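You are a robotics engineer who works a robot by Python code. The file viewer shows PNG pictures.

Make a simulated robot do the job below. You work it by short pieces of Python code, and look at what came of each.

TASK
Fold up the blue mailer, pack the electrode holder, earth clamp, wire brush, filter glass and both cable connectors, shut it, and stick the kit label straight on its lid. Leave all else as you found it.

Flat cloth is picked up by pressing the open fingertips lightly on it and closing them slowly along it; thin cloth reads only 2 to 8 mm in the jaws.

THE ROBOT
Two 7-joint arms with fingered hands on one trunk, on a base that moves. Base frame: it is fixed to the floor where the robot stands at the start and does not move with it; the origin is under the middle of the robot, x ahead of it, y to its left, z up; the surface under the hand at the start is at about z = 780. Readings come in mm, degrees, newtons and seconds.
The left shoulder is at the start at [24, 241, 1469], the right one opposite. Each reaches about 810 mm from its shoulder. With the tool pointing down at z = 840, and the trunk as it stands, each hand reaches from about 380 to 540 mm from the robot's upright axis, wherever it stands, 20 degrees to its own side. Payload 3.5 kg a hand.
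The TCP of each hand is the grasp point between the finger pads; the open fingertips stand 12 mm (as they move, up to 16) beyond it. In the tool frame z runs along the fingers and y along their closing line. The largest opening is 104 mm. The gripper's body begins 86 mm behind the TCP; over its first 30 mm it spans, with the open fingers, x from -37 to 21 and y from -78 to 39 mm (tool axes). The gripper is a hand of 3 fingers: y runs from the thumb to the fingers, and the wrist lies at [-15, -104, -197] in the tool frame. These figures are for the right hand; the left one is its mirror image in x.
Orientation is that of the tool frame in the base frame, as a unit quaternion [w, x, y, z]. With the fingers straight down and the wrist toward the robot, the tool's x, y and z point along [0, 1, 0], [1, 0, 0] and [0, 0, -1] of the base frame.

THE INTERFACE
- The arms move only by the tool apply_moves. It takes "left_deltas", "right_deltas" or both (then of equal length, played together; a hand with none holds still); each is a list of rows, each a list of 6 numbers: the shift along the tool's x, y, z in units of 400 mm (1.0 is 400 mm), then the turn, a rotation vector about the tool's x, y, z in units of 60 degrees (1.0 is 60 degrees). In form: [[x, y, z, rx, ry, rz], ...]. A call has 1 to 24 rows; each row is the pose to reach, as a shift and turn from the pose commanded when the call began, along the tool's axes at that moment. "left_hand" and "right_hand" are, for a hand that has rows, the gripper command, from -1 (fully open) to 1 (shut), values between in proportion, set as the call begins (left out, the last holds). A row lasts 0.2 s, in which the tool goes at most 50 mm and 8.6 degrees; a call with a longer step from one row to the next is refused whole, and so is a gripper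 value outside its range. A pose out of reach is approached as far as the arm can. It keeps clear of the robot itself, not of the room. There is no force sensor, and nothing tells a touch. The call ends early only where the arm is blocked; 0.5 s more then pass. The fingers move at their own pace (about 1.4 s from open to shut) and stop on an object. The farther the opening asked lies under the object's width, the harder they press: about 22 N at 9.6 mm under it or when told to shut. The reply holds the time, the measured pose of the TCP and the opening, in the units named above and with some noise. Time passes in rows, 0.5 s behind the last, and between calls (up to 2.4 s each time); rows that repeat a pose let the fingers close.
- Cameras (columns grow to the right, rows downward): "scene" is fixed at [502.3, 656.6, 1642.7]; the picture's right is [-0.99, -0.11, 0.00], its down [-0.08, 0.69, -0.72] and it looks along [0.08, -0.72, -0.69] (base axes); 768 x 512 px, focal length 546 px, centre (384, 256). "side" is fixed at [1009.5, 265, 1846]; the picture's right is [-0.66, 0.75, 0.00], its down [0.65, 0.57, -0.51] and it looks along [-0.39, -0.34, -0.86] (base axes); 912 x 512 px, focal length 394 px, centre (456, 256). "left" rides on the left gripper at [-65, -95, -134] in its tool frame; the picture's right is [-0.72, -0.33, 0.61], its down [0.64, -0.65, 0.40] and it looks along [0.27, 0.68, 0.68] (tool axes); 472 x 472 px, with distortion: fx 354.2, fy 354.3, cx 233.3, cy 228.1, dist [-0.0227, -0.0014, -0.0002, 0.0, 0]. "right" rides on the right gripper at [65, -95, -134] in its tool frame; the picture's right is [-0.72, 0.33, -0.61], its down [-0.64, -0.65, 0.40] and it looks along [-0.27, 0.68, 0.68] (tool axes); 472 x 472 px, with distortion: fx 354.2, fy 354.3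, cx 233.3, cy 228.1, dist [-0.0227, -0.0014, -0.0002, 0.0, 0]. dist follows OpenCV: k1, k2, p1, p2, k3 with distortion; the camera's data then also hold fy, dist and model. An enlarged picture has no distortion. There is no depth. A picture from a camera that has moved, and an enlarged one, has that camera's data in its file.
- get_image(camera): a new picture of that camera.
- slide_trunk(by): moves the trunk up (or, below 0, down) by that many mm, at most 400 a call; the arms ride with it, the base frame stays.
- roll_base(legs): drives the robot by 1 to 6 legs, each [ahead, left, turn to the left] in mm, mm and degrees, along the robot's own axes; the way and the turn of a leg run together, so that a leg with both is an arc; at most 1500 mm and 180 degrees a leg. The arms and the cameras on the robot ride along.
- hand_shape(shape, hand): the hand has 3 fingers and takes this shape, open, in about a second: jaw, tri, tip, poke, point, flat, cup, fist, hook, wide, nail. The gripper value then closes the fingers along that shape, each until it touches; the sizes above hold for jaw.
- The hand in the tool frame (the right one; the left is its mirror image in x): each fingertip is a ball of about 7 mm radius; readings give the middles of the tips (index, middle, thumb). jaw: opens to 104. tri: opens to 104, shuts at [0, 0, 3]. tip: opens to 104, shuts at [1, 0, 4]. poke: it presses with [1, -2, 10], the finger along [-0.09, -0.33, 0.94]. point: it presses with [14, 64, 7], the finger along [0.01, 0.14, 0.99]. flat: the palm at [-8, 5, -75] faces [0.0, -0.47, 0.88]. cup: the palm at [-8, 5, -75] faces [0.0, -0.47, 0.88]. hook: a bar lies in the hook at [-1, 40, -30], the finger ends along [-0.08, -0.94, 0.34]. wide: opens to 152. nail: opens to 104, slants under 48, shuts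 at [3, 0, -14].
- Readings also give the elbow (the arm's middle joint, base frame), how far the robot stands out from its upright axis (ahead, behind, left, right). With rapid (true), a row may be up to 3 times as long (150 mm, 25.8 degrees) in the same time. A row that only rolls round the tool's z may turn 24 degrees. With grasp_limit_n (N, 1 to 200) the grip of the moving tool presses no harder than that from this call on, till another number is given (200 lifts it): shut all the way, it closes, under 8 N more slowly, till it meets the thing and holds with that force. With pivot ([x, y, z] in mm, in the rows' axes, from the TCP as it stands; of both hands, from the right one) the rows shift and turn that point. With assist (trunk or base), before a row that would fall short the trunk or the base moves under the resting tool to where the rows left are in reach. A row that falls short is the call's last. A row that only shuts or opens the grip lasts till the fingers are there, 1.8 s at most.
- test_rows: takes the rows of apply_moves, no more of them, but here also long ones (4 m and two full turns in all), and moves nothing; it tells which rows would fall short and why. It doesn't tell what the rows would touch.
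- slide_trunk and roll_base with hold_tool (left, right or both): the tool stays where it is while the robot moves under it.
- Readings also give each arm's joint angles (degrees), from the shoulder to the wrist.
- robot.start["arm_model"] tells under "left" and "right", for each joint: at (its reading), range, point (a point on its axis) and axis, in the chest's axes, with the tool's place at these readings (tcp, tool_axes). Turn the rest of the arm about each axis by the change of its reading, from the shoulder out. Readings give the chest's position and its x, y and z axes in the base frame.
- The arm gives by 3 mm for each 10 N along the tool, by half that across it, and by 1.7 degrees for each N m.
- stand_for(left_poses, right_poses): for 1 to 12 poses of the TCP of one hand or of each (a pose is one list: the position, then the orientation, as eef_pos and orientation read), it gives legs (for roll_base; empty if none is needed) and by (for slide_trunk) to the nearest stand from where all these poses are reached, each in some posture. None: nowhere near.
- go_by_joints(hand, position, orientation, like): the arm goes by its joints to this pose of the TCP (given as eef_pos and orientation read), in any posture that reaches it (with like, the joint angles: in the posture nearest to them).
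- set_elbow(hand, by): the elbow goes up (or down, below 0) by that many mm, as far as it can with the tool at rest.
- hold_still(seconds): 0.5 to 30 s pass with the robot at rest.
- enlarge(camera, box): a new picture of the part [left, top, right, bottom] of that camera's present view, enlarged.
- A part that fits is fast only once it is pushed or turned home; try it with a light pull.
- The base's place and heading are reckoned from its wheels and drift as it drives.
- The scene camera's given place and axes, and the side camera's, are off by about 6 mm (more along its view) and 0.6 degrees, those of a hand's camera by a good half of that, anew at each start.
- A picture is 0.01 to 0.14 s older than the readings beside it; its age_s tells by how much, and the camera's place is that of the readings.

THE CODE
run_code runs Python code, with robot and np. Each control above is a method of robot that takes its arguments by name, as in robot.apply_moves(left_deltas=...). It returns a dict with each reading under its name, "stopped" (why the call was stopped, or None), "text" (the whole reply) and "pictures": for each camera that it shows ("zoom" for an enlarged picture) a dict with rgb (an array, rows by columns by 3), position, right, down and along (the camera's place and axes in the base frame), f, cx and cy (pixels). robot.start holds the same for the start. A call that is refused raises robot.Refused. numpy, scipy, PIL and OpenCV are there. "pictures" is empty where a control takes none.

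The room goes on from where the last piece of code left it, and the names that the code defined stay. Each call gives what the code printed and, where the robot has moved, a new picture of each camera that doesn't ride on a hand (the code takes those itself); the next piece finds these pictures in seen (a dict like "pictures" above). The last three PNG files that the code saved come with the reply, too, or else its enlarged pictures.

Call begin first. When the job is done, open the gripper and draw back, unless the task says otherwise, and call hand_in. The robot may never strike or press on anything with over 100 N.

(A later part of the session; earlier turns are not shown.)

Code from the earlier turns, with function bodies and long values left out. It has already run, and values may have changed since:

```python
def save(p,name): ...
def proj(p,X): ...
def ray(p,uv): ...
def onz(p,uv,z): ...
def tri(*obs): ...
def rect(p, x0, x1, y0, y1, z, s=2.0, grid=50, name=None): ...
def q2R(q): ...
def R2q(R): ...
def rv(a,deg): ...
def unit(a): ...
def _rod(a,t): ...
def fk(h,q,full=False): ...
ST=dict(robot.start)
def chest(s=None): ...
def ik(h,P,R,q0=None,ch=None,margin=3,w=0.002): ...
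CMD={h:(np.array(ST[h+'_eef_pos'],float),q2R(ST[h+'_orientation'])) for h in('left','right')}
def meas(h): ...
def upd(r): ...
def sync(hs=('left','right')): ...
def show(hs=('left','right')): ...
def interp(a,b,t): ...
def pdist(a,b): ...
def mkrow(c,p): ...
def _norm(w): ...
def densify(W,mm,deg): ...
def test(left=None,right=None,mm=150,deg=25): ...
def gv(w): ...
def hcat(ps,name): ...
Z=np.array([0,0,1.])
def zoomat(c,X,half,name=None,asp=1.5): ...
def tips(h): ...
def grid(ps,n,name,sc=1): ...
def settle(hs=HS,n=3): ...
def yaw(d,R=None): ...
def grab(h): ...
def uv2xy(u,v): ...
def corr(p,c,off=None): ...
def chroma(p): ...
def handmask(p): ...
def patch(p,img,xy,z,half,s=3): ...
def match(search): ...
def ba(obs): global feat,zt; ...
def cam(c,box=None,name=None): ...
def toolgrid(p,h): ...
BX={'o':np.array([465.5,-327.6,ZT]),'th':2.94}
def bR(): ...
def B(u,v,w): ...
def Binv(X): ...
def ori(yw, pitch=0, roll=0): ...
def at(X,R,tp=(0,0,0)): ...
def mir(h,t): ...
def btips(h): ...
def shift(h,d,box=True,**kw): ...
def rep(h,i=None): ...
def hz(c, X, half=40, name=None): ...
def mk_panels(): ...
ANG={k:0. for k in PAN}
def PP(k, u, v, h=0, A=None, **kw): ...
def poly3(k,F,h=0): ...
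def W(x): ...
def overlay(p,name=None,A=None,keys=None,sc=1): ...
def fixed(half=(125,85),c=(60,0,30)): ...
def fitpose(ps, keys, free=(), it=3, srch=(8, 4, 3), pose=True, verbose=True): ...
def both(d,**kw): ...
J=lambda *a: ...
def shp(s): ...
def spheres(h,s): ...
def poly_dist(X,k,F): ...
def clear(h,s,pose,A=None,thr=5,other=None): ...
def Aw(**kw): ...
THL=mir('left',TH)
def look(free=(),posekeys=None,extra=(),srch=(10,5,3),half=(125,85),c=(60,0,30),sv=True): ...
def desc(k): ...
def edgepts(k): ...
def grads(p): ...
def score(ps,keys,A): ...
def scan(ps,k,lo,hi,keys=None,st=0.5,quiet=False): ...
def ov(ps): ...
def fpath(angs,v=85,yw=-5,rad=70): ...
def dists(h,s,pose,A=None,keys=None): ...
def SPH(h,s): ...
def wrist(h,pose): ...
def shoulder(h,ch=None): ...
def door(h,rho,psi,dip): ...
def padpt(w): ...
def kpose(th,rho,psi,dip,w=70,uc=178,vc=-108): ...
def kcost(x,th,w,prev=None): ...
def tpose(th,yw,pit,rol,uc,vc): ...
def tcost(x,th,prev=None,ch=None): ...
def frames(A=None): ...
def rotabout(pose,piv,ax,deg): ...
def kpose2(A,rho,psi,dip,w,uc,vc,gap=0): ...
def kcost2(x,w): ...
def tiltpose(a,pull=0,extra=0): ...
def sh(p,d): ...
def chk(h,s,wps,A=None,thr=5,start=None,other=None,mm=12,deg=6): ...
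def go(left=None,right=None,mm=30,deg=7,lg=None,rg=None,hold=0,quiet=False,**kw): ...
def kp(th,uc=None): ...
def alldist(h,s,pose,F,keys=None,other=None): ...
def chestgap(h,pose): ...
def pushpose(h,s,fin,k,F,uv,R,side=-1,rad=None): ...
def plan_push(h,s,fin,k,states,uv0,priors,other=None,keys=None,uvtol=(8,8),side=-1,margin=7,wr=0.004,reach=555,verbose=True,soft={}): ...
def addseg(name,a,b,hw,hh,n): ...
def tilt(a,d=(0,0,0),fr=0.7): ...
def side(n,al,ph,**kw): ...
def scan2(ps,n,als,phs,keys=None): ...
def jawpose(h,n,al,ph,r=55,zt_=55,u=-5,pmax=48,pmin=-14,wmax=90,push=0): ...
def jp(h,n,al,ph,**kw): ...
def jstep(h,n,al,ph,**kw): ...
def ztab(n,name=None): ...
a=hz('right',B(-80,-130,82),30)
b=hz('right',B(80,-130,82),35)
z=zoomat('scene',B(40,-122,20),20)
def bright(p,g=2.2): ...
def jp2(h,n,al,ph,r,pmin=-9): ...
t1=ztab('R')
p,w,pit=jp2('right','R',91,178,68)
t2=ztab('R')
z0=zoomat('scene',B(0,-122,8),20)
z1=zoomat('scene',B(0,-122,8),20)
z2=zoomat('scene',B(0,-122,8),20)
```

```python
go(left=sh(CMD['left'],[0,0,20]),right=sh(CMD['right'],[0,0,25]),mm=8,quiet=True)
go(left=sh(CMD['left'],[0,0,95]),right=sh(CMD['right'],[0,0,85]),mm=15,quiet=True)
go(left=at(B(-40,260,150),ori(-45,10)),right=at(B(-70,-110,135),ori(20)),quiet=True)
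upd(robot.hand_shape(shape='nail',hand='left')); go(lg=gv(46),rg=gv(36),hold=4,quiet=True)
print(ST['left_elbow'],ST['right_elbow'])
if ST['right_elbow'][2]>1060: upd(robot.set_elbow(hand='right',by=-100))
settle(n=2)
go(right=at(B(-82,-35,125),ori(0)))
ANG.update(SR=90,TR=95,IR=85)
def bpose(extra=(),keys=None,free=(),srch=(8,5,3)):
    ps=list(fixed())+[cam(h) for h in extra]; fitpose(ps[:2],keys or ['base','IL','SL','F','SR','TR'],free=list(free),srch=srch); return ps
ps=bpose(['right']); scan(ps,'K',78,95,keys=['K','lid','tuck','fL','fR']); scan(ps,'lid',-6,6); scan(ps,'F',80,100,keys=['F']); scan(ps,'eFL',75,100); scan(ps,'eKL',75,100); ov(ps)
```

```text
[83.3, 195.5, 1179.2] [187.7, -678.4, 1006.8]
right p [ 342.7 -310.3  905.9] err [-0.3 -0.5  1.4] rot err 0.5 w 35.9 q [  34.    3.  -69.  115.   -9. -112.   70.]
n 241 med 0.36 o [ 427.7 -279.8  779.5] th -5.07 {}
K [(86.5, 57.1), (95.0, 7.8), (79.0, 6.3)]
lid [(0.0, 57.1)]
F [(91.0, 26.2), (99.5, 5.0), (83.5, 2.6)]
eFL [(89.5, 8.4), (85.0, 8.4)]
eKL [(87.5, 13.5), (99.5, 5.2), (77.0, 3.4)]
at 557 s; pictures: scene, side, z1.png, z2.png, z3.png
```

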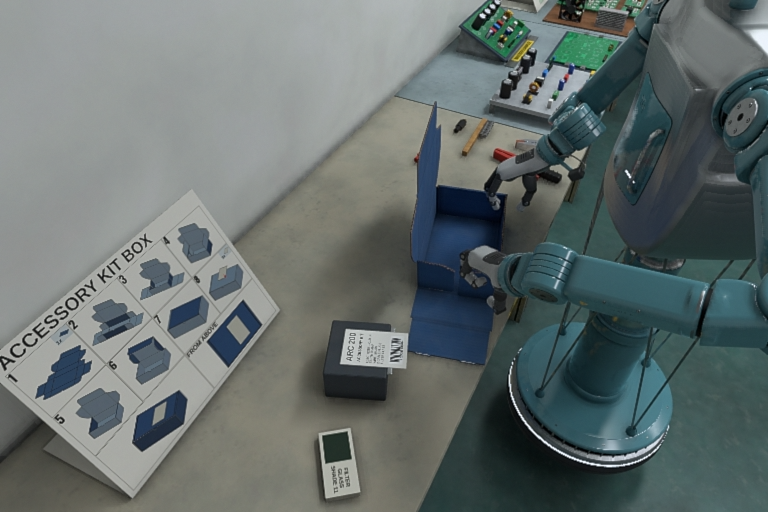

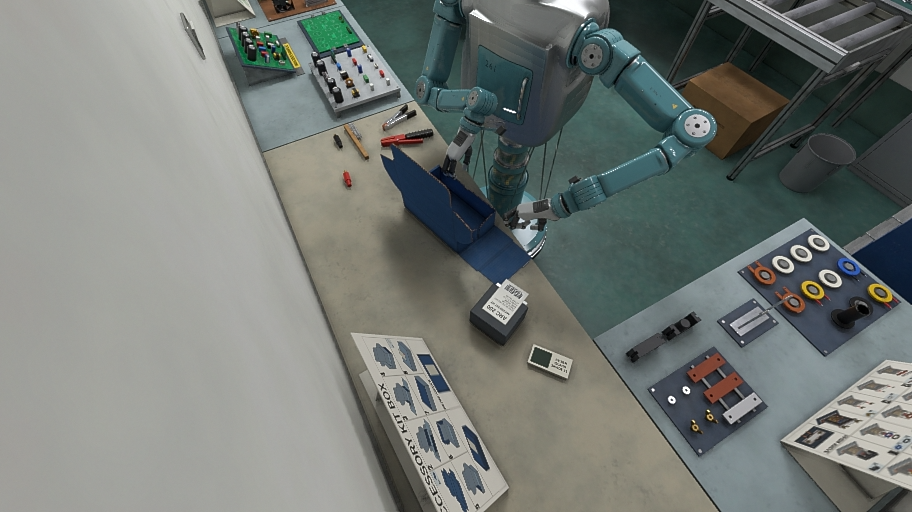

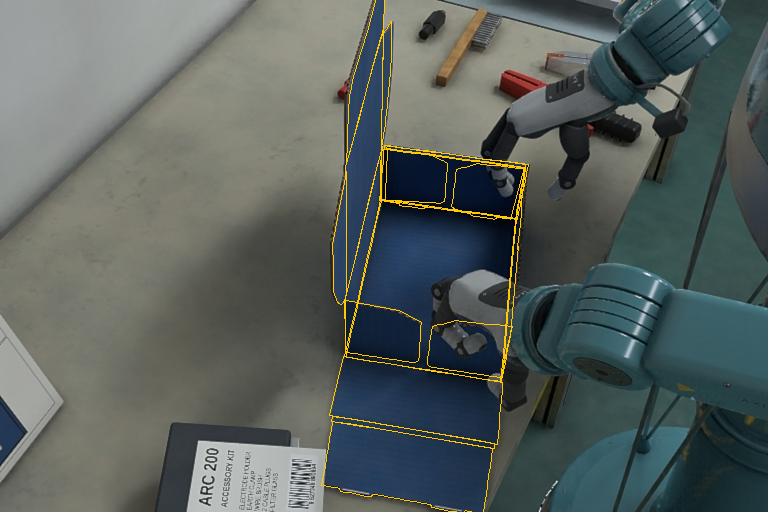

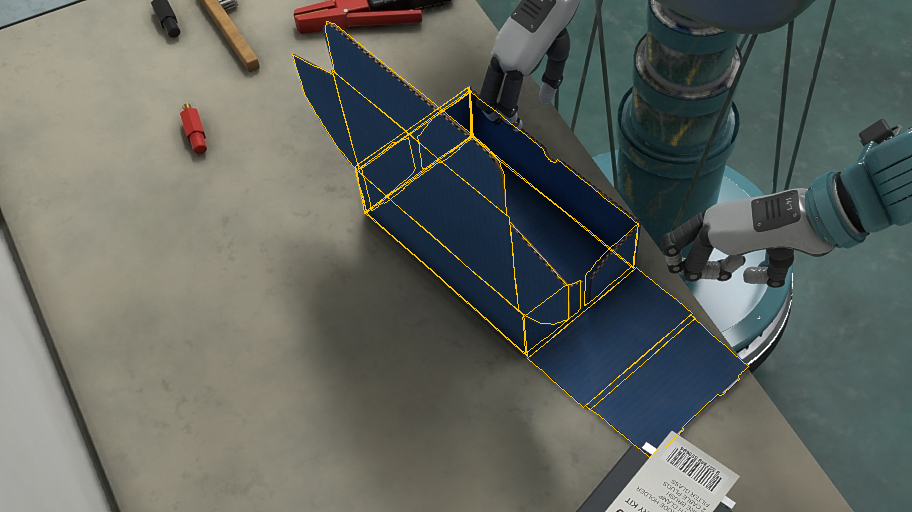

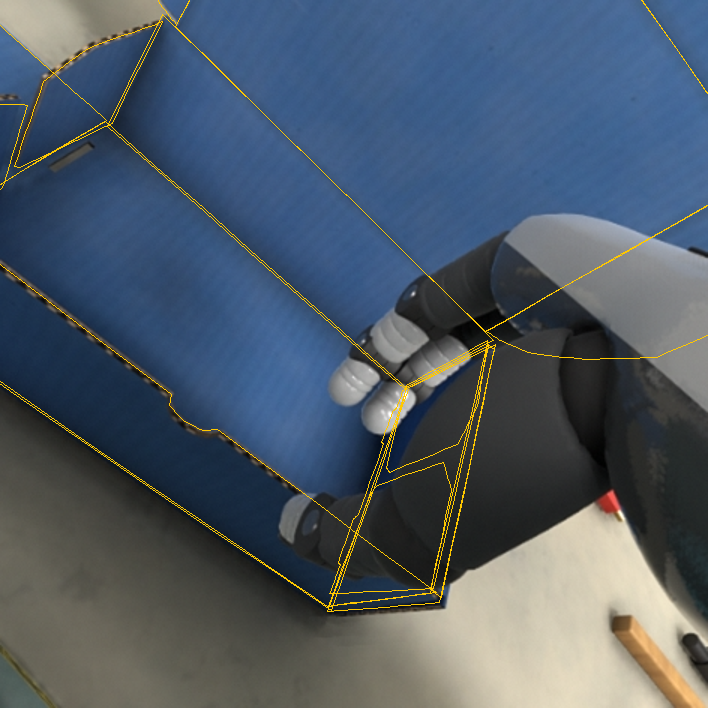

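```python
import inspect
show()
print(BX, ANG)
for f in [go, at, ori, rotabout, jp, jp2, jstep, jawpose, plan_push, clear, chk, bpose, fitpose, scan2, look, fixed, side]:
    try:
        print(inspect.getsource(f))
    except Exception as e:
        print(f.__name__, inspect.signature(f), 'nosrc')
```

```text
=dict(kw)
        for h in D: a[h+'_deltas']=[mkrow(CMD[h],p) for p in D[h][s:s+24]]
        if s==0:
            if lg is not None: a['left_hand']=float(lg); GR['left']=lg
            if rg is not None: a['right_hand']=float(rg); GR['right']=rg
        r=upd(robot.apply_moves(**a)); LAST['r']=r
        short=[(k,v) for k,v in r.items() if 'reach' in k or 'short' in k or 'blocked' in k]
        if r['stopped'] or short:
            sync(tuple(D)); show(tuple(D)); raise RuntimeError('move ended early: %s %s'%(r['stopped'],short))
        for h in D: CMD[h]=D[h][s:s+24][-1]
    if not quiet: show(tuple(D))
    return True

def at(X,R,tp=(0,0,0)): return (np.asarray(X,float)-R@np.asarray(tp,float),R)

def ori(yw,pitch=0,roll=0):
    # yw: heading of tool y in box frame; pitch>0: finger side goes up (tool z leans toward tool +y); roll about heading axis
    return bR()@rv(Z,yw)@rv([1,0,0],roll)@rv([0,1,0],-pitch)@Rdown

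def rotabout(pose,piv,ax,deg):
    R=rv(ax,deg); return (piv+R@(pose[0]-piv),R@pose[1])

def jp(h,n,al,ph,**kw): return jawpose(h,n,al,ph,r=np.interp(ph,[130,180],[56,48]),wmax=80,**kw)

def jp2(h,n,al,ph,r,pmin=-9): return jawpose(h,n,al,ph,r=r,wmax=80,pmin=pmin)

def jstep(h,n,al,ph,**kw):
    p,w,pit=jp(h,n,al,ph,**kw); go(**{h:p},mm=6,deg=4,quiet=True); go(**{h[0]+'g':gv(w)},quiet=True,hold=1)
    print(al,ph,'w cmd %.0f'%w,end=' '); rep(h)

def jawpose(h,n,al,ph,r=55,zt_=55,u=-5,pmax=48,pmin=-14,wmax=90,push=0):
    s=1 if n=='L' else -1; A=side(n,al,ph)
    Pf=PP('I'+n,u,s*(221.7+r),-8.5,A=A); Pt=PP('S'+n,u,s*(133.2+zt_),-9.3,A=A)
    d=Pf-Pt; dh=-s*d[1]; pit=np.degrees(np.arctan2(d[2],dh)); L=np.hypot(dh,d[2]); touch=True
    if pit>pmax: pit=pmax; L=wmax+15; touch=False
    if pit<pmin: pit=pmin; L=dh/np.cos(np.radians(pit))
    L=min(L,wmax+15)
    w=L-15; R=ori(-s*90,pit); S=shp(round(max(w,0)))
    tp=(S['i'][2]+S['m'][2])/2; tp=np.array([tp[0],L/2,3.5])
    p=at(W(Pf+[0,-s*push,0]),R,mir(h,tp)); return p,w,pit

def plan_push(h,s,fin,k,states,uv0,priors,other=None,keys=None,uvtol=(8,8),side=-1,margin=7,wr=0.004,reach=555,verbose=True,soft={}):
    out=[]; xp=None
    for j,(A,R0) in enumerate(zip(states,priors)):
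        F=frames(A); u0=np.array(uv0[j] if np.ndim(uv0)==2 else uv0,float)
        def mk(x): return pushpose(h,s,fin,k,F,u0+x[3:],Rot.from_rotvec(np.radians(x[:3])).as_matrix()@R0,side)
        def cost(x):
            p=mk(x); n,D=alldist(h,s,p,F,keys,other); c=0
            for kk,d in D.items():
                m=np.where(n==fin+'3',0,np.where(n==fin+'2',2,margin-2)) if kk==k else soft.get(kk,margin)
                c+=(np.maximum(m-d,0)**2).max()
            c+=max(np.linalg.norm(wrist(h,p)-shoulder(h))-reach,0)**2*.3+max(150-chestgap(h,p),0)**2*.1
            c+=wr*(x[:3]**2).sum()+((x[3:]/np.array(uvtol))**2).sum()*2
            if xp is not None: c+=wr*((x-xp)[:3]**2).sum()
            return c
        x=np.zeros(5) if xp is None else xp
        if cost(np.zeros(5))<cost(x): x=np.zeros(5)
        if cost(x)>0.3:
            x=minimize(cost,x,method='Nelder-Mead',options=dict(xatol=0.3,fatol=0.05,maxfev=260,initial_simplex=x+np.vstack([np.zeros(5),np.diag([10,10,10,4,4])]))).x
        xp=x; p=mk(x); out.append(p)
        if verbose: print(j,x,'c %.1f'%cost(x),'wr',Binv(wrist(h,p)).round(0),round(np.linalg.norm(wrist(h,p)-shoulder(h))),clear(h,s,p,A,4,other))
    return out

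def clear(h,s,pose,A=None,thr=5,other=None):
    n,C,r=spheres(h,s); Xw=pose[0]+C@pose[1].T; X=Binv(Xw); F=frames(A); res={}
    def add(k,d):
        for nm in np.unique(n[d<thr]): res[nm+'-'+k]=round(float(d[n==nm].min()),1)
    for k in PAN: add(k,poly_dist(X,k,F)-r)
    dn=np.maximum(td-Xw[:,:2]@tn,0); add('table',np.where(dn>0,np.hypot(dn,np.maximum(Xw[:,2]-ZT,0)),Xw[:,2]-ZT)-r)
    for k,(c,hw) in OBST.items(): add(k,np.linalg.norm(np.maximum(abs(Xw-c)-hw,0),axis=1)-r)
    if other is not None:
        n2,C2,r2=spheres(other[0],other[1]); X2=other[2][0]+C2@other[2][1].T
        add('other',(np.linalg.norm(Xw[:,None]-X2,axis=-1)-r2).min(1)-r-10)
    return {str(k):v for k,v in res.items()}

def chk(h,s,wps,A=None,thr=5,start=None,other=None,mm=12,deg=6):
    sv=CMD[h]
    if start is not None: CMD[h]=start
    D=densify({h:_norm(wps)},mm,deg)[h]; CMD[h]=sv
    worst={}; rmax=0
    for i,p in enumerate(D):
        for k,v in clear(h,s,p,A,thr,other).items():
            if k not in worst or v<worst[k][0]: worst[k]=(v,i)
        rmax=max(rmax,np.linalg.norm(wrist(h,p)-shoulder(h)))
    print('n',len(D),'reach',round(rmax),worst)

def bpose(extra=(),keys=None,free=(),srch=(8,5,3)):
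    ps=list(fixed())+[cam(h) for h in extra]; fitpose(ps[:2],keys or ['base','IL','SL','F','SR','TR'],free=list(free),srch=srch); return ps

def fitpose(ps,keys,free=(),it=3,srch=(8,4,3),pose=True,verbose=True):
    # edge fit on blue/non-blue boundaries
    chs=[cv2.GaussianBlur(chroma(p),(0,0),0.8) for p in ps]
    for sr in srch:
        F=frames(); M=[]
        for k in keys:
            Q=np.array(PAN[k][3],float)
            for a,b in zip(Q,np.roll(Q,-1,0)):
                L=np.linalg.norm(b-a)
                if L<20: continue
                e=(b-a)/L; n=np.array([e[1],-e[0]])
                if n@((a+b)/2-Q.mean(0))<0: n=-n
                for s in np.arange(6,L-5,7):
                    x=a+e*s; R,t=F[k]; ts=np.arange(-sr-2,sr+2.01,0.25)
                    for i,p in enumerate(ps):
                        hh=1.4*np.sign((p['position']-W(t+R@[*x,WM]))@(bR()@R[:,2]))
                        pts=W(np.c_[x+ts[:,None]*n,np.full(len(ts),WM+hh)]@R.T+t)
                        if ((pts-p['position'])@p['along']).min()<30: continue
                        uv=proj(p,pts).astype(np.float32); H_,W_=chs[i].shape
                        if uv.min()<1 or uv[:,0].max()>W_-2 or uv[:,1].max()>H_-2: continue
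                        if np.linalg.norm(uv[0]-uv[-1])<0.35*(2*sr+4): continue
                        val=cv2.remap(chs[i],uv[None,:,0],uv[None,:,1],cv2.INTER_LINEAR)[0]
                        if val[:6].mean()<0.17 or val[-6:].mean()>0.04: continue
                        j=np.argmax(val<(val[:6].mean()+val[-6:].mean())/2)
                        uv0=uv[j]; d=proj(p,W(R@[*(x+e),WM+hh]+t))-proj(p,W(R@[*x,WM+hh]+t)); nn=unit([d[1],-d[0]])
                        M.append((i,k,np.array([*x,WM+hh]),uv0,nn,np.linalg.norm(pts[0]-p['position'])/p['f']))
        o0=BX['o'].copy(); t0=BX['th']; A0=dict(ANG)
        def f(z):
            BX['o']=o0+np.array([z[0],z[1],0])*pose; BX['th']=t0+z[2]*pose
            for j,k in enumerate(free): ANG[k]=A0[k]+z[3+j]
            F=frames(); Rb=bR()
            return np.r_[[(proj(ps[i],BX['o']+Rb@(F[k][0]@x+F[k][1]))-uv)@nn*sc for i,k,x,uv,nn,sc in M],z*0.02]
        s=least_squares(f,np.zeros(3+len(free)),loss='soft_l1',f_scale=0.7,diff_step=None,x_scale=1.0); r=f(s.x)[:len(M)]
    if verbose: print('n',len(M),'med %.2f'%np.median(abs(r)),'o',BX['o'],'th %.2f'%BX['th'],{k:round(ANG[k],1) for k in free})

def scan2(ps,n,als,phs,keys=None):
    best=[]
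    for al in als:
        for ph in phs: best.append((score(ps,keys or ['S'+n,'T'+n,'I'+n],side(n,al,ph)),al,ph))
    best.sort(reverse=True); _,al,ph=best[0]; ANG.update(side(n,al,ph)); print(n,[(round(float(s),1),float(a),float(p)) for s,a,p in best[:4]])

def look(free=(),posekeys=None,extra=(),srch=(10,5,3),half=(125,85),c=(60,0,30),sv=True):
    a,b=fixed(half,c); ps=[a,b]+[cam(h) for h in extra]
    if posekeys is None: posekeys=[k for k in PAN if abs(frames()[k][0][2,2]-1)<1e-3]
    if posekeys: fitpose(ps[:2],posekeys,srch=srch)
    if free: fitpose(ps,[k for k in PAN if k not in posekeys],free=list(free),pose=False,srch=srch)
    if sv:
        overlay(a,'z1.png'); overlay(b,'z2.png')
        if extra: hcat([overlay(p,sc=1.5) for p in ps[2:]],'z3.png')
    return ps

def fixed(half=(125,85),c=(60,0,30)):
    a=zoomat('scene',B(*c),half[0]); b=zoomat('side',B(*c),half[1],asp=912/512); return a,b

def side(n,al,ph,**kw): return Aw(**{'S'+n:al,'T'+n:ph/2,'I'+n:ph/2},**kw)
at 557 s; pictures: none, as the robot has not moved
```

```python
show()
print(BX, {k:round(v,1) for k,v in ANG.items()})
ps=bpose(extra=('right',))
hcat([overlay(p,sc=1.0) for p in ps[:2]],'z1.png')
overlay(ps[2],'z2.png',sc=1.5)
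```

```text
left p [411.  -20.9 929.4] err [0. 0. 0.] rot err 0.1 w 46.3 q [ 19.  78. -33. 111. 100. -35. -39.]
right p [ 342.7 -310.3  905.9] err [-0.3 -0.5  1.4] rot err 0.5 w 35.9 q [  34.    3.  -69.  115.   -9. -112.   70.]
{'o': array([ 427.7, -279.8,  779.5]), 'th': np.float64(-5.073064488643788)} {'base': 0.0, 'F': 91.0, 'K': 86.5, 'lid': 0.0, 'tuck': np.float64(1.8), 'eFL': 89.5, 'eKL': 87.5, 'SL': 0, 'TL': 0.0, 'IL': 0.0, 'fL': 0.0, 'eFR': 88, 'eKR': 87, 'SR': 90, 'TR': 95, 'IR': 85, 'fR': 0.0, 'pitch': 0, 'roll': 0, 'lift': 0}
n 242 med 0.41 o [ 427.5 -279.8  779.5] th -5.11 {}
at 557 s; pictures: z1.png, z2.png
```

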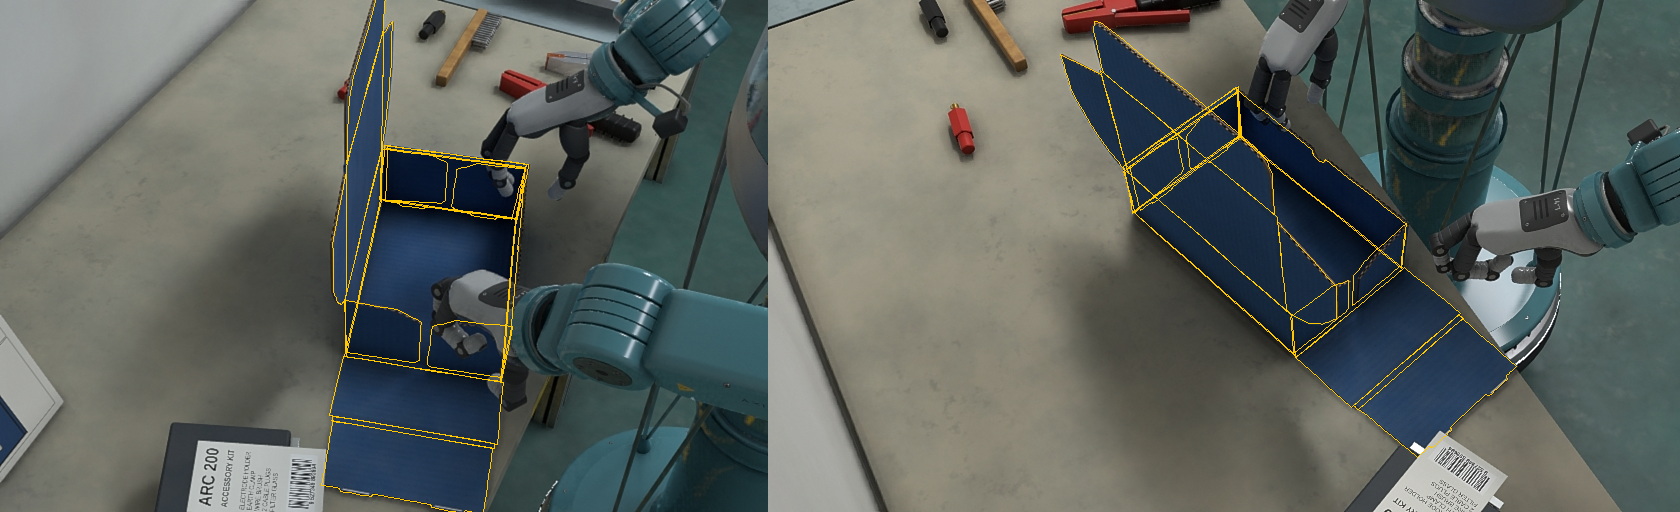

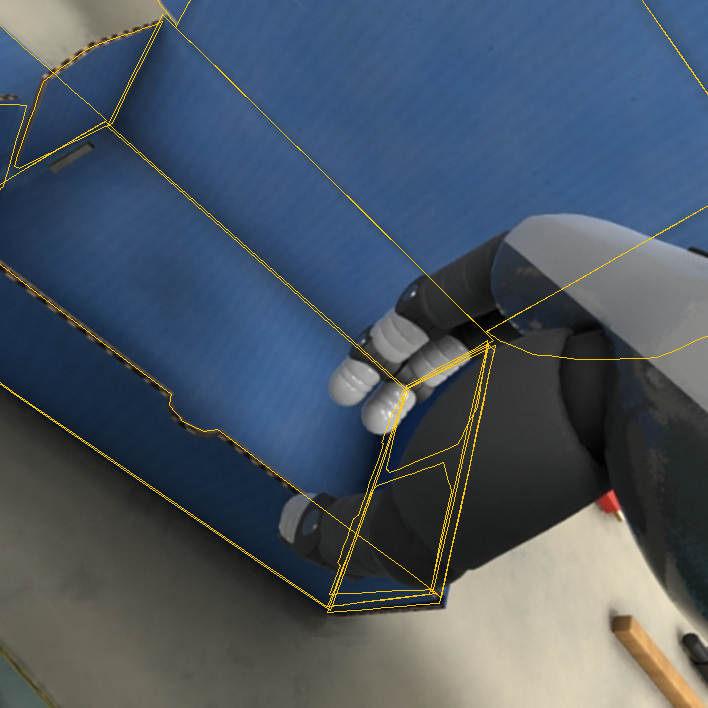

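```python
pp=at(W(PP('F',-81.7-52,-35)),ori(0,2),[0,0,3])
chk('right',36,[pp])
print(Binv(pp[0]))
test(right=[pp,sh(pp,[0,-45,0])])
print(robot.start['arm_model']['right'])
```

```text
n 6 reach 395 {}
[-80.9 -35.   56.5]
every row is in reach
right fingertips at the last pose, as now bent (base frame): [[365.0, -349.0, 834.0], [364.0, -366.0, 834.0], [314.0, -351.0, 833.0]]
{'at': [-24.57, 55.99, 10.58, 111.72, 45.24, -49.89, 15.97], 'range': [[-66.0, 170.0], [-23.0, 147.0], [-147.0, 147.0], [2.0, 144.0], [-164.0, 164.0], [-115.0, 115.0], [-172.0, 172.0]], 'point': [[20.0, -173.5, 0.0], [20.0, -240.5, 0.0], [-1.1, -315.5, -46.0], [-22.7, -493.5, -161.2], [68.2, -497.8, -183.3], [252.8, -457.8, -195.2], [286.4, -457.8, -238.8]], 'axis': [[0.0, -1.0, 0.0], [-0.9094, 0.0, 0.4159], [-0.2326, -0.8289, -0.5087], [0.1719, -0.5499, 0.8173], [0.9754, 0.2114, -0.0629], [0.2192, -0.961, 0.1688], [0.6095, -0.0003, -0.7928]], 'slides': [False, False, False, False, False, False, False], 'tcp': [359.2, -442.8, -391.4], 'tool_axes': [[-0.0011, 1.0, -0.0012], [1.0, 0.0011, 0.0096], [0.0096, -0.0012, -1.0]]}
at 557 s; pictures: scene, side
```

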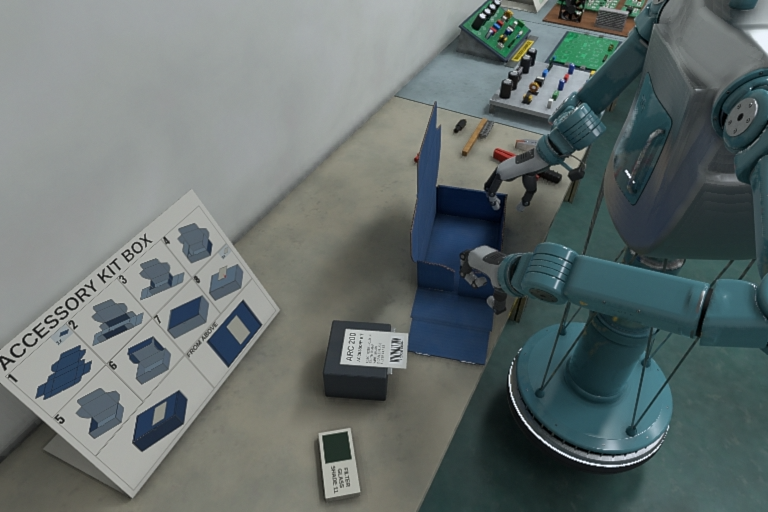

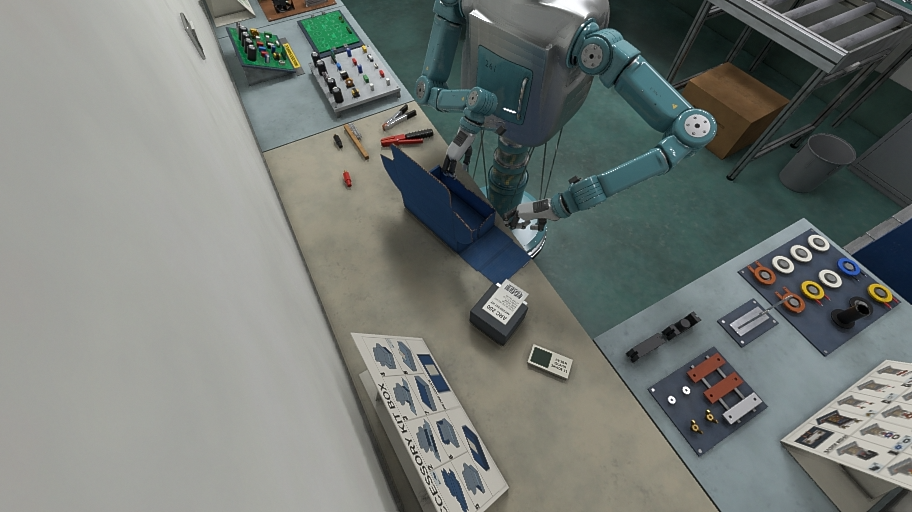

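```python
go(right=pp,mm=15,quiet=True); rep('right')
go(rg=1,hold=2,grasp_limit_n=15,quiet=True); rep('right')
go(right=sh(pp,[0,-50,0.5]),mm=5,quiet=True); rep('right')
BX['o']=BX['o']+bR()@np.array([0,-48,0])
a,b=fixed(); 
fitpose([a,b],['base','IL','SL','F','SR','TR'],srch=(20,12,8,5,3))
hcat([overlay(p,sc=1.0) for p in (a,b)],'z1.png')
show()
```

```text
right err [ 0.1 -0.5  0.6] tips [-55.9 -29.6  54.1] [-55.9 -46.4  53.4] [-106.4  -35.4   53.6] w 35.9
right err [ 0.  -0.4  1. ] tips [-76.1 -30.6  54. ] [-76.2 -47.3  53.9] [-88.4 -35.4  55.8] w 1.3
right err [ 0.1 -0.4  0.6] tips [-76.  -80.5  54.2] [-74.7 -97.   53.9] [-88.4 -85.4  55.9] w 1.6
n 232 med 0.48 o [ 421.2 -328.   779.5] th -4.20 {}
left p [411.  -21.  929.4] err [ 0.  -0.1  0. ] rot err 0.0 w 46.3 q [ 19.  78. -33. 111. 100. -35. -39.]
right p [ 339.4 -357.7  837.1] err [ 0.  -0.4  0.6] rot err 0.2 w 1.6 q [ 28.  15. -72. 115. -12. -99.  75.]
at 563 s; pictures: scene, side, z1.png
```

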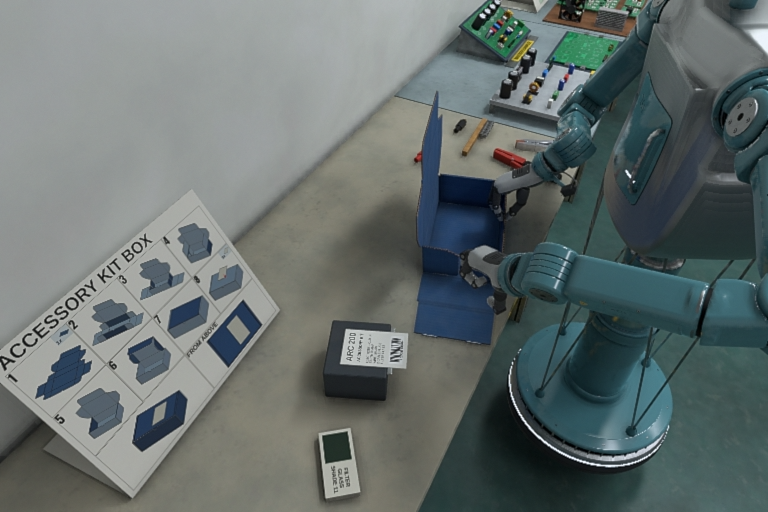

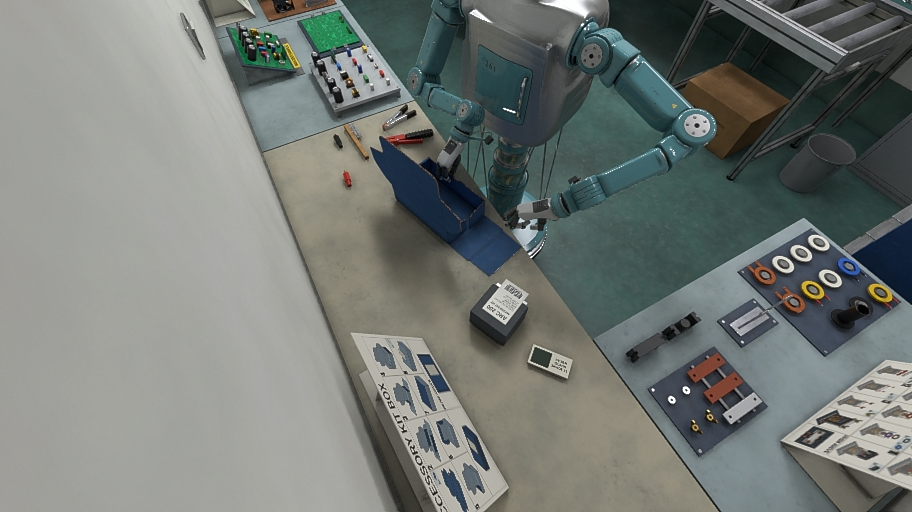

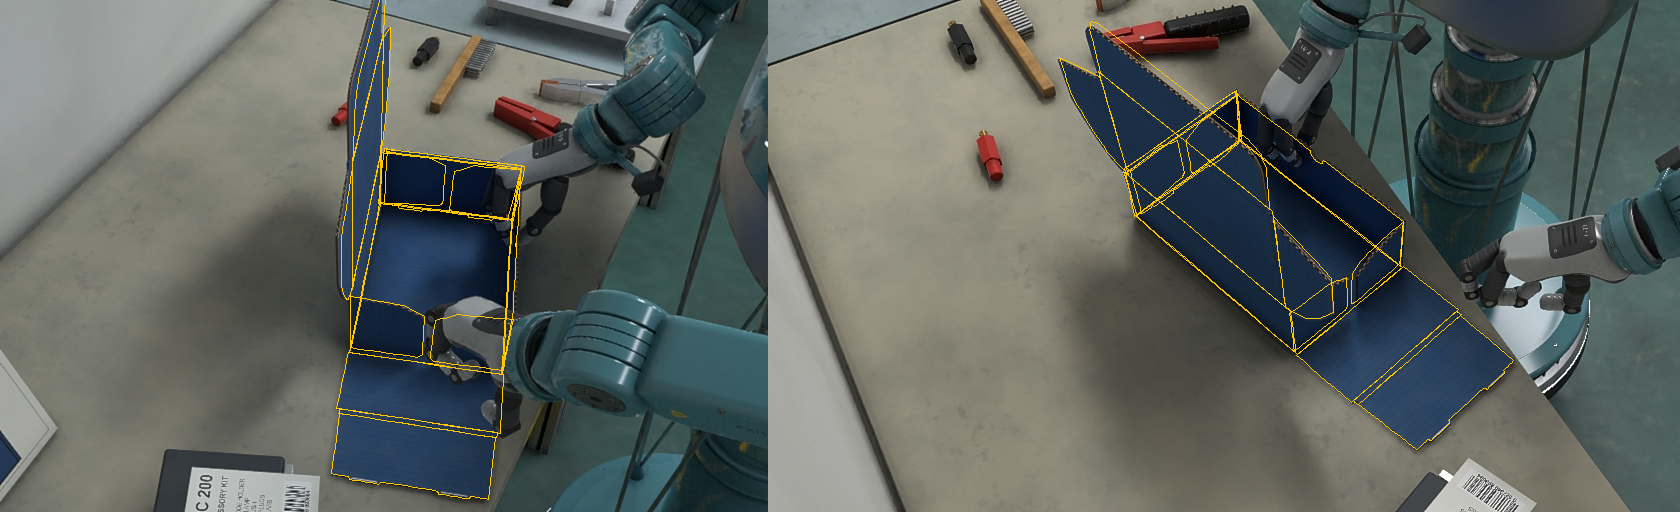

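```python
At=Aw(pitch=20)
e0=PP('IL',-12,300,-1.5,A=At); print(e0)
hk=[at(B(e0[0],325,110),ori(-90,30),THL),at(B(e0[0],320,e0[2]-12),ori(-90,30),THL),at(B(e0[0],288,e0[2]-12),ori(-90,30),THL)]
holdR=at(B(-76,-42,8.0),ori(15,-1.5))
piv=B(83,0,0)
tl=rotabout(CMD['right'],piv,bR()@np.array([0,1.,0]),20)
jL=jp('left','L',58,52)[0]; jL2=jp2('left','L',91,178,68)[0]
for nm,h,p in [('hk0','left',hk[0]),('hk1','left',hk[1]),('hk2','left',hk[2]),('hold','right',holdR),('pinch','right',CMD['right']),('tilt','right',tl),('j','left',jL),('j2','left',jL2)]:
    print(nm,wrist(h,p).round(0))
c,C=chest()
for bx_,by_,hd,dz in [(0,60,0,0),(15,90,0,0),(20,100,0,-40),(30,130,0,0),(15,90,-10,0),(15,90,-10,-50),(10,70,-12,-30)]:
    Rz=rv(Z,hd); b0=np.array([-16.3,-334.4,0]); c2=b0+Rz@(c-b0)+[bx_,by_,dz]; ch=(c2,Rz@C)
    print((bx_,by_,hd,dz),[round(np.linalg.norm(wrist(h,p)-shoulder(h,ch))) for h,p in [('left',hk[0]),('left',hk[1]),('left',hk[2]),('left',jL),('left',jL2),('right',holdR),('right',tl)]], [(ch[1].T@(wrist('right',p)-c2)).round(0) for p in (holdR,CMD['right'],tl)])
```

```text
[ -6.3 300.   32. ]
hk0 [ 466.  150. 1010.]
hk1 [466. 145. 920.]
hk2 [463. 113. 920.]
hold [ 248. -398.  987.]
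pinch [ 228. -362. 1030.]
tilt [ 329. -370. 1108.]
j [459.  87. 934.]
j2 [ 444. -129. 1012.]
(0, 60, 0, 0) [523, 568, 557, 539, 478, 357, 356] [array([ 255., -120., -240.]), array([ 230.,  -85., -199.]), array([ 324.,  -92., -112.])]
(15, 90, 0, 0) [501, 547, 538, 521, 472, 339, 332] [array([ 240., -150., -241.]), array([ 216., -115., -201.]), array([ 309., -122., -113.])]
(20, 100, 0, -40) [475, 518, 508, 492, 452, 303, 310] [array([ 231., -160., -202.]), array([ 207., -125., -161.]), array([ 301., -132.,  -74.])]
(30, 130, 0, 0) [477, 526, 519, 504, 472, 322, 308] [array([ 225., -190., -243.]), array([ 201., -155., -202.]), array([ 295., -162., -114.])]
(15, 90, -10, 0) [472, 522, 511, 493, 436, 367, 371] [array([ 262., -105., -239.]), array([ 232.,  -74., -199.]), array([ 326.,  -63., -111.])]
(15, 90, -10, -50) [449, 492, 480, 462, 411, 333, 355] [array([ 258., -105., -189.]), array([ 227.,  -74., -149.]), array([321., -63., -62.])]
(10, 70, -12, -30) [465, 509, 497, 478, 413, 361, 380] [array([ 264.,  -74., -209.]), array([ 232.,  -44., -169.]), array([326., -30., -81.])]
at 563 s; pictures: none, as the robot has not moved
```

```python
go(rg=gv(40),hold=1,quiet=True)
go(right=sh(CMD['right'],[0,0,60]),quiet=True)
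r=upd(robot.roll_base(legs=[[15,90,-10]],hold_tool='both')); print(r['stopped'],r['robot x, y, heading'],r['chest position'])
sync(); show()
r=upd(robot.set_elbow(hand='left',by=-120)); settle(); show()
ps=bpose(extra=('right','left'))
hcat([overlay(p,sc=1.0) for p in ps[:2]],'z1.png')
hcat([overlay(p,sc=1.5) for p in ps[2:]],'z2.png')
```

```text
None [8.9, -251.0, -10.4] [42.9, -254.7, 1250.4]
left p [411.3 -20.8 928.9] err [0. 0. 0.] rot err 0.0 w 46.3 q [ 13.  94. -44. 131.  50. -14.  21.]
right p [ 338.8 -356.2  898.1] err [0. 0. 0.] rot err 0.0 w 39.8 q [  31.   22.  -68.  131.   -3. -104.   65.]
left p [411.7 -21.1 929.5] err [0.  0.3 0. ] rot err 0.0 w 46.3 q [  88.   93. -116.  131.   58.  -18.   10.]
right p [ 340.2 -357.5  899.1] err [-0.   0.3  0.1] rot err 0.0 w 39.8 q [  31.   22.  -68.  131.   -3. -103.   65.]
n 235 med 0.33 o [ 421.7 -327.2  779.5] th -4.12 {}
at 573 s; pictures: scene, side, z1.png, z2.png
```

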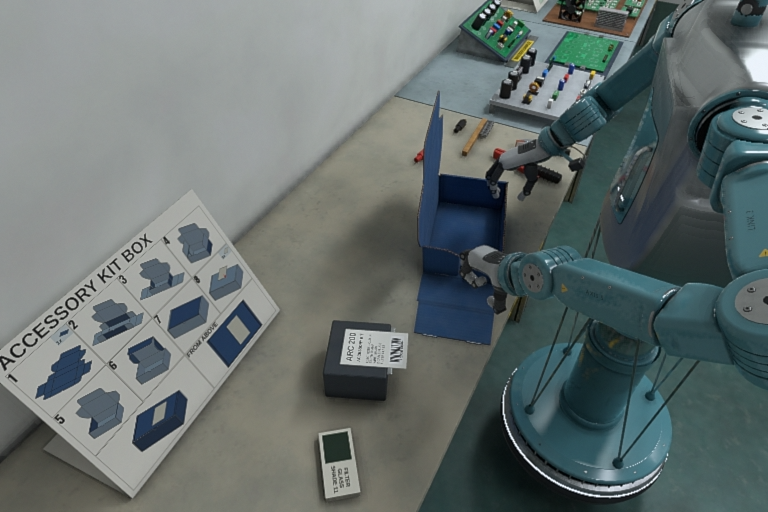

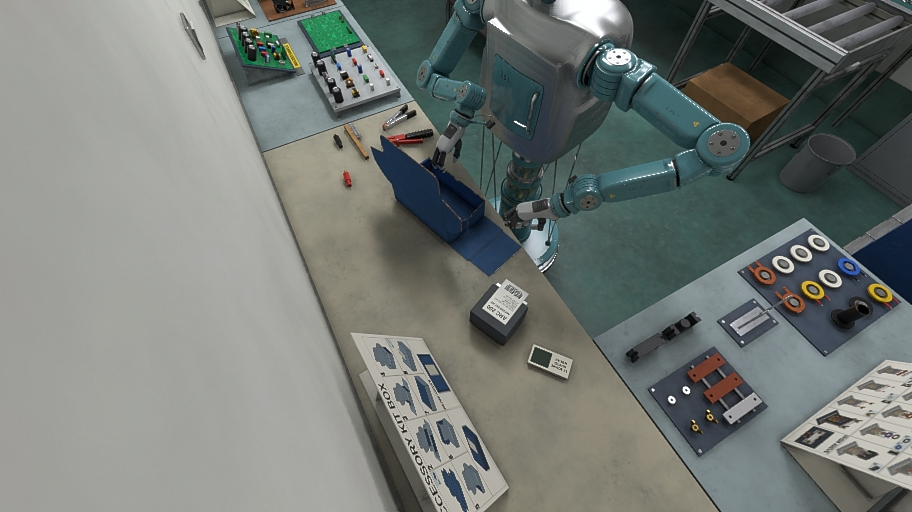

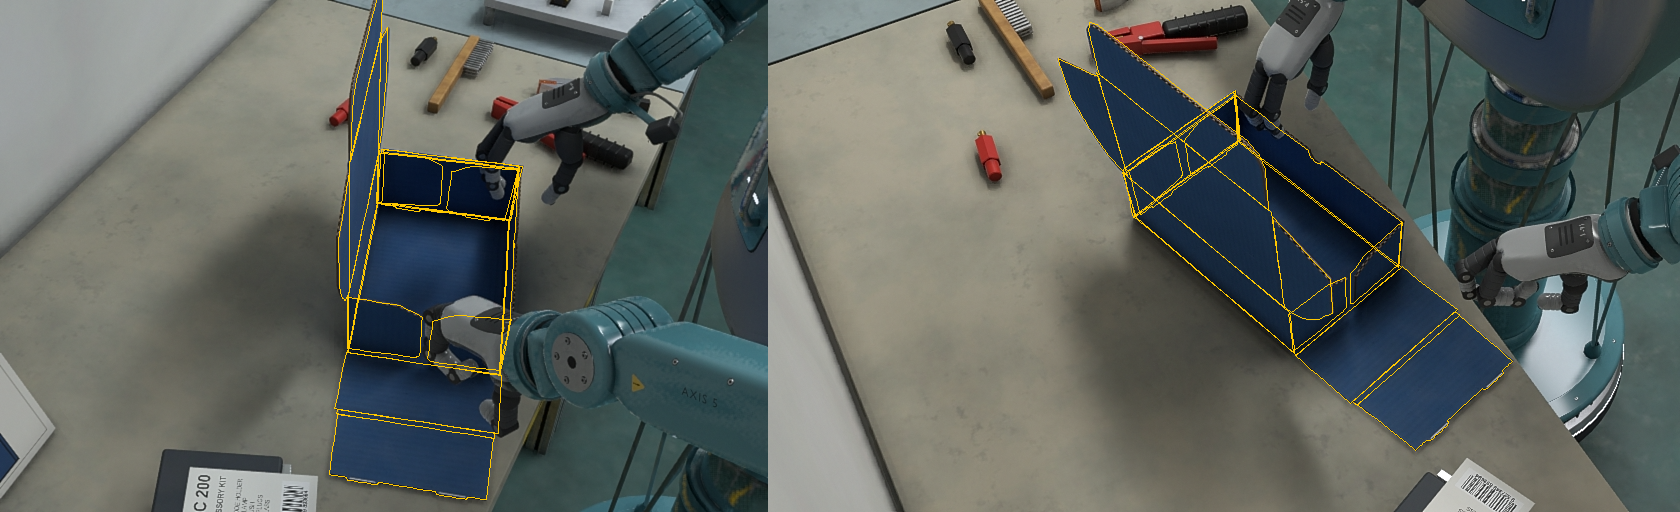

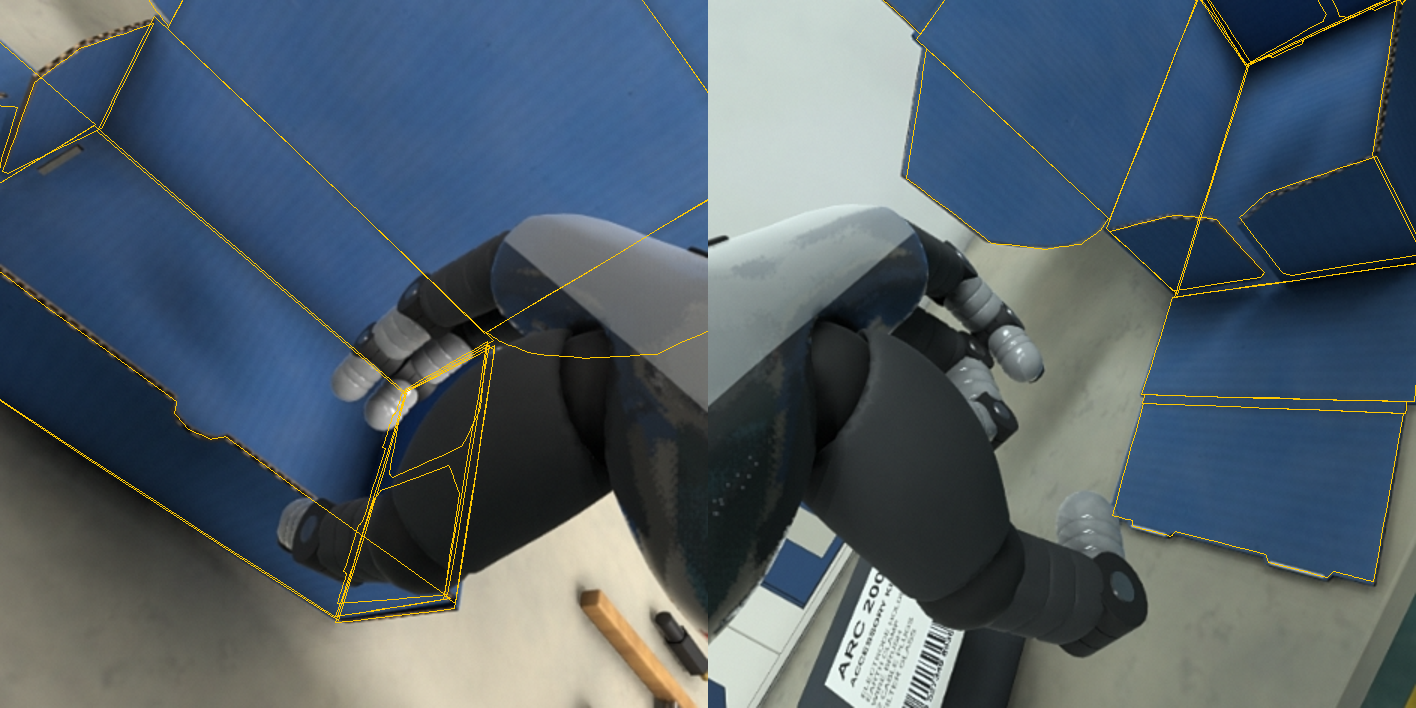

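```python
At=Aw(pitch=20)
e0=PP('IL',-12,300,-1.5,A=At)
hk=[at(B(e0[0],325,110),ori(-90,30),THL),at(B(e0[0],320,e0[2]-12),ori(-90,30),THL),at(B(e0[0],288,e0[2]-12),ori(-90,30),THL)]
chk('left','nail',hk[:1]); chk('left','nail',hk,A=At)
print(ST['left_elbow'])
go(left=hk[0],quiet=False); print(ST['left_elbow'])
r=upd(robot.set_elbow(hand='left',by=-120)); settle(); show(); print(ST['left_elbow'])
test(left=hk[1:])
```

```text
n 9 reach 467 {}
n 20 reach 516 {'t3-IL': (3.8, 18)}
[165.3, 275.1, 1233.5]
left p [437.5 -35.5 893.5] err [0.2 0.9 1.9] rot err 0.3 w 46.3 q [  64.   71.  -96.   85.  165.  -58. -120.]
[257.4, 228.2, 1178.0]
left p [437.3 -35.6 893.4] err [0. 0. 0.] rot err 0.0 w 46.3 q [ 12.  52. -14.  85. 120. -78. -92.]
right p [ 340.2 -357.5  899.1] err [0. 0. 0.] rot err 0.0 w 39.8 q [  31.   22.  -68.  131.   -3. -104.   65.]
[196.6, 197.7, 1060.8]
every row is in reach
left fingertips at the last pose, as now bent (base frame): [[432.0, -93.0, 827.0], [445.0, -49.0, 839.0], [436.0, -40.0, 797.0]]
at 578 s; pictures: scene, side
```

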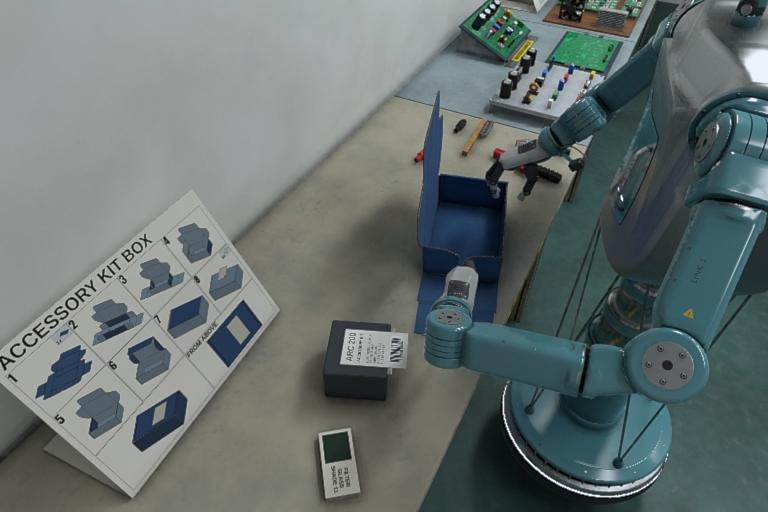

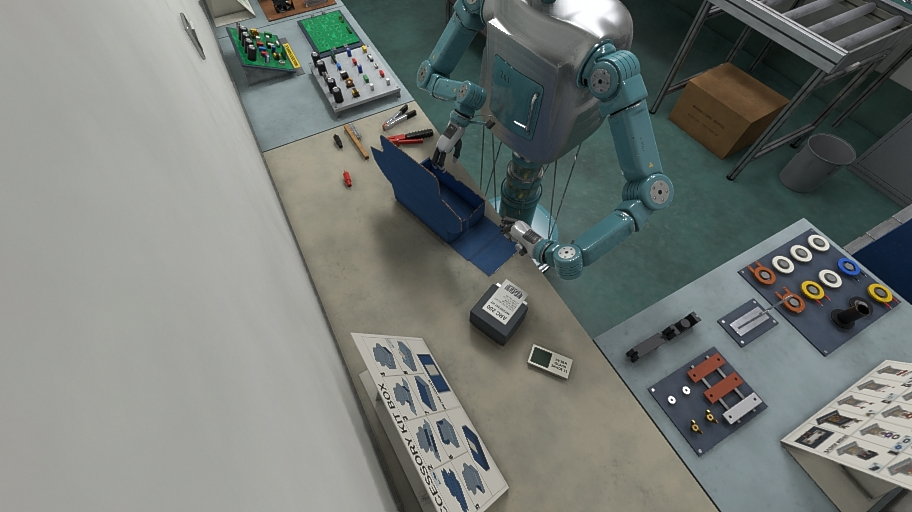

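```python
pp=at(W(PP('F',-81.7-52,-35)),ori(0,2),[0,0,3])
Xp=W(PP('F',-81.7-52,-35)); piv=B(83,0,0); axv=bR()@np.array([0,1.,0])
def tiltp(a,k=0.65): return at(piv+rv(axv,a)@(Xp-piv),rv(axv,a*k)@pp[1],[0,0,3])
test(right=[pp]+[tiltp(a) for a in (5,10,15,20)])
go(right=pp,mm=15,quiet=True); rep('right')
go(rg=1,hold=2,grasp_limit_n=15,quiet=True); rep('right')
go(right=[tiltp(a) for a in (4,8,12,16,20)],mm=6,quiet=True); rep('right')
ANG['pitch']=20
ps=list(fixed())+[cam('left')]
fitpose(ps[:2],['base','IL','SL','F','SR','TR'],free=['pitch','roll'],srch=(10,6,3))
hcat([overlay(p,sc=1.0) for p in ps[:2]],'z1.png'); overlay(ps[2],'z2.png',sc=1.5)
```

```text
every row is in reach
right fingertips at the last pose, as now bent (base frame): [[393.0, -355.0, 880.0], [391.0, -372.0, 880.0], [339.0, -357.0, 891.0]]
right err [ 0.7 -1.6  0.4] tips [-53.1 -30.6  54.4] [-53.  -48.1  54.2] [-107.9  -36.5   52.7] w 39.8
right err [ 0.8 -1.5  0.6] tips [-77.  -31.7  52.2] [-76.5 -47.4  54.6] [-90.1 -36.6  55.1] w 0.0
right err [-0.1 -0.7 -0.8] tips [-49.3 -29.7 104. ] [-49.2 -46.6 105.2] [-62.4 -35.8 108.7] w 0.0
n 268 med 1.03 o [ 419.7 -328.9  779.5] th -4.05 {'pitch': np.float64(19.4), 'roll': np.float64(1.1)}
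at 586 s; pictures: scene, side, z1.png, z2.png
```

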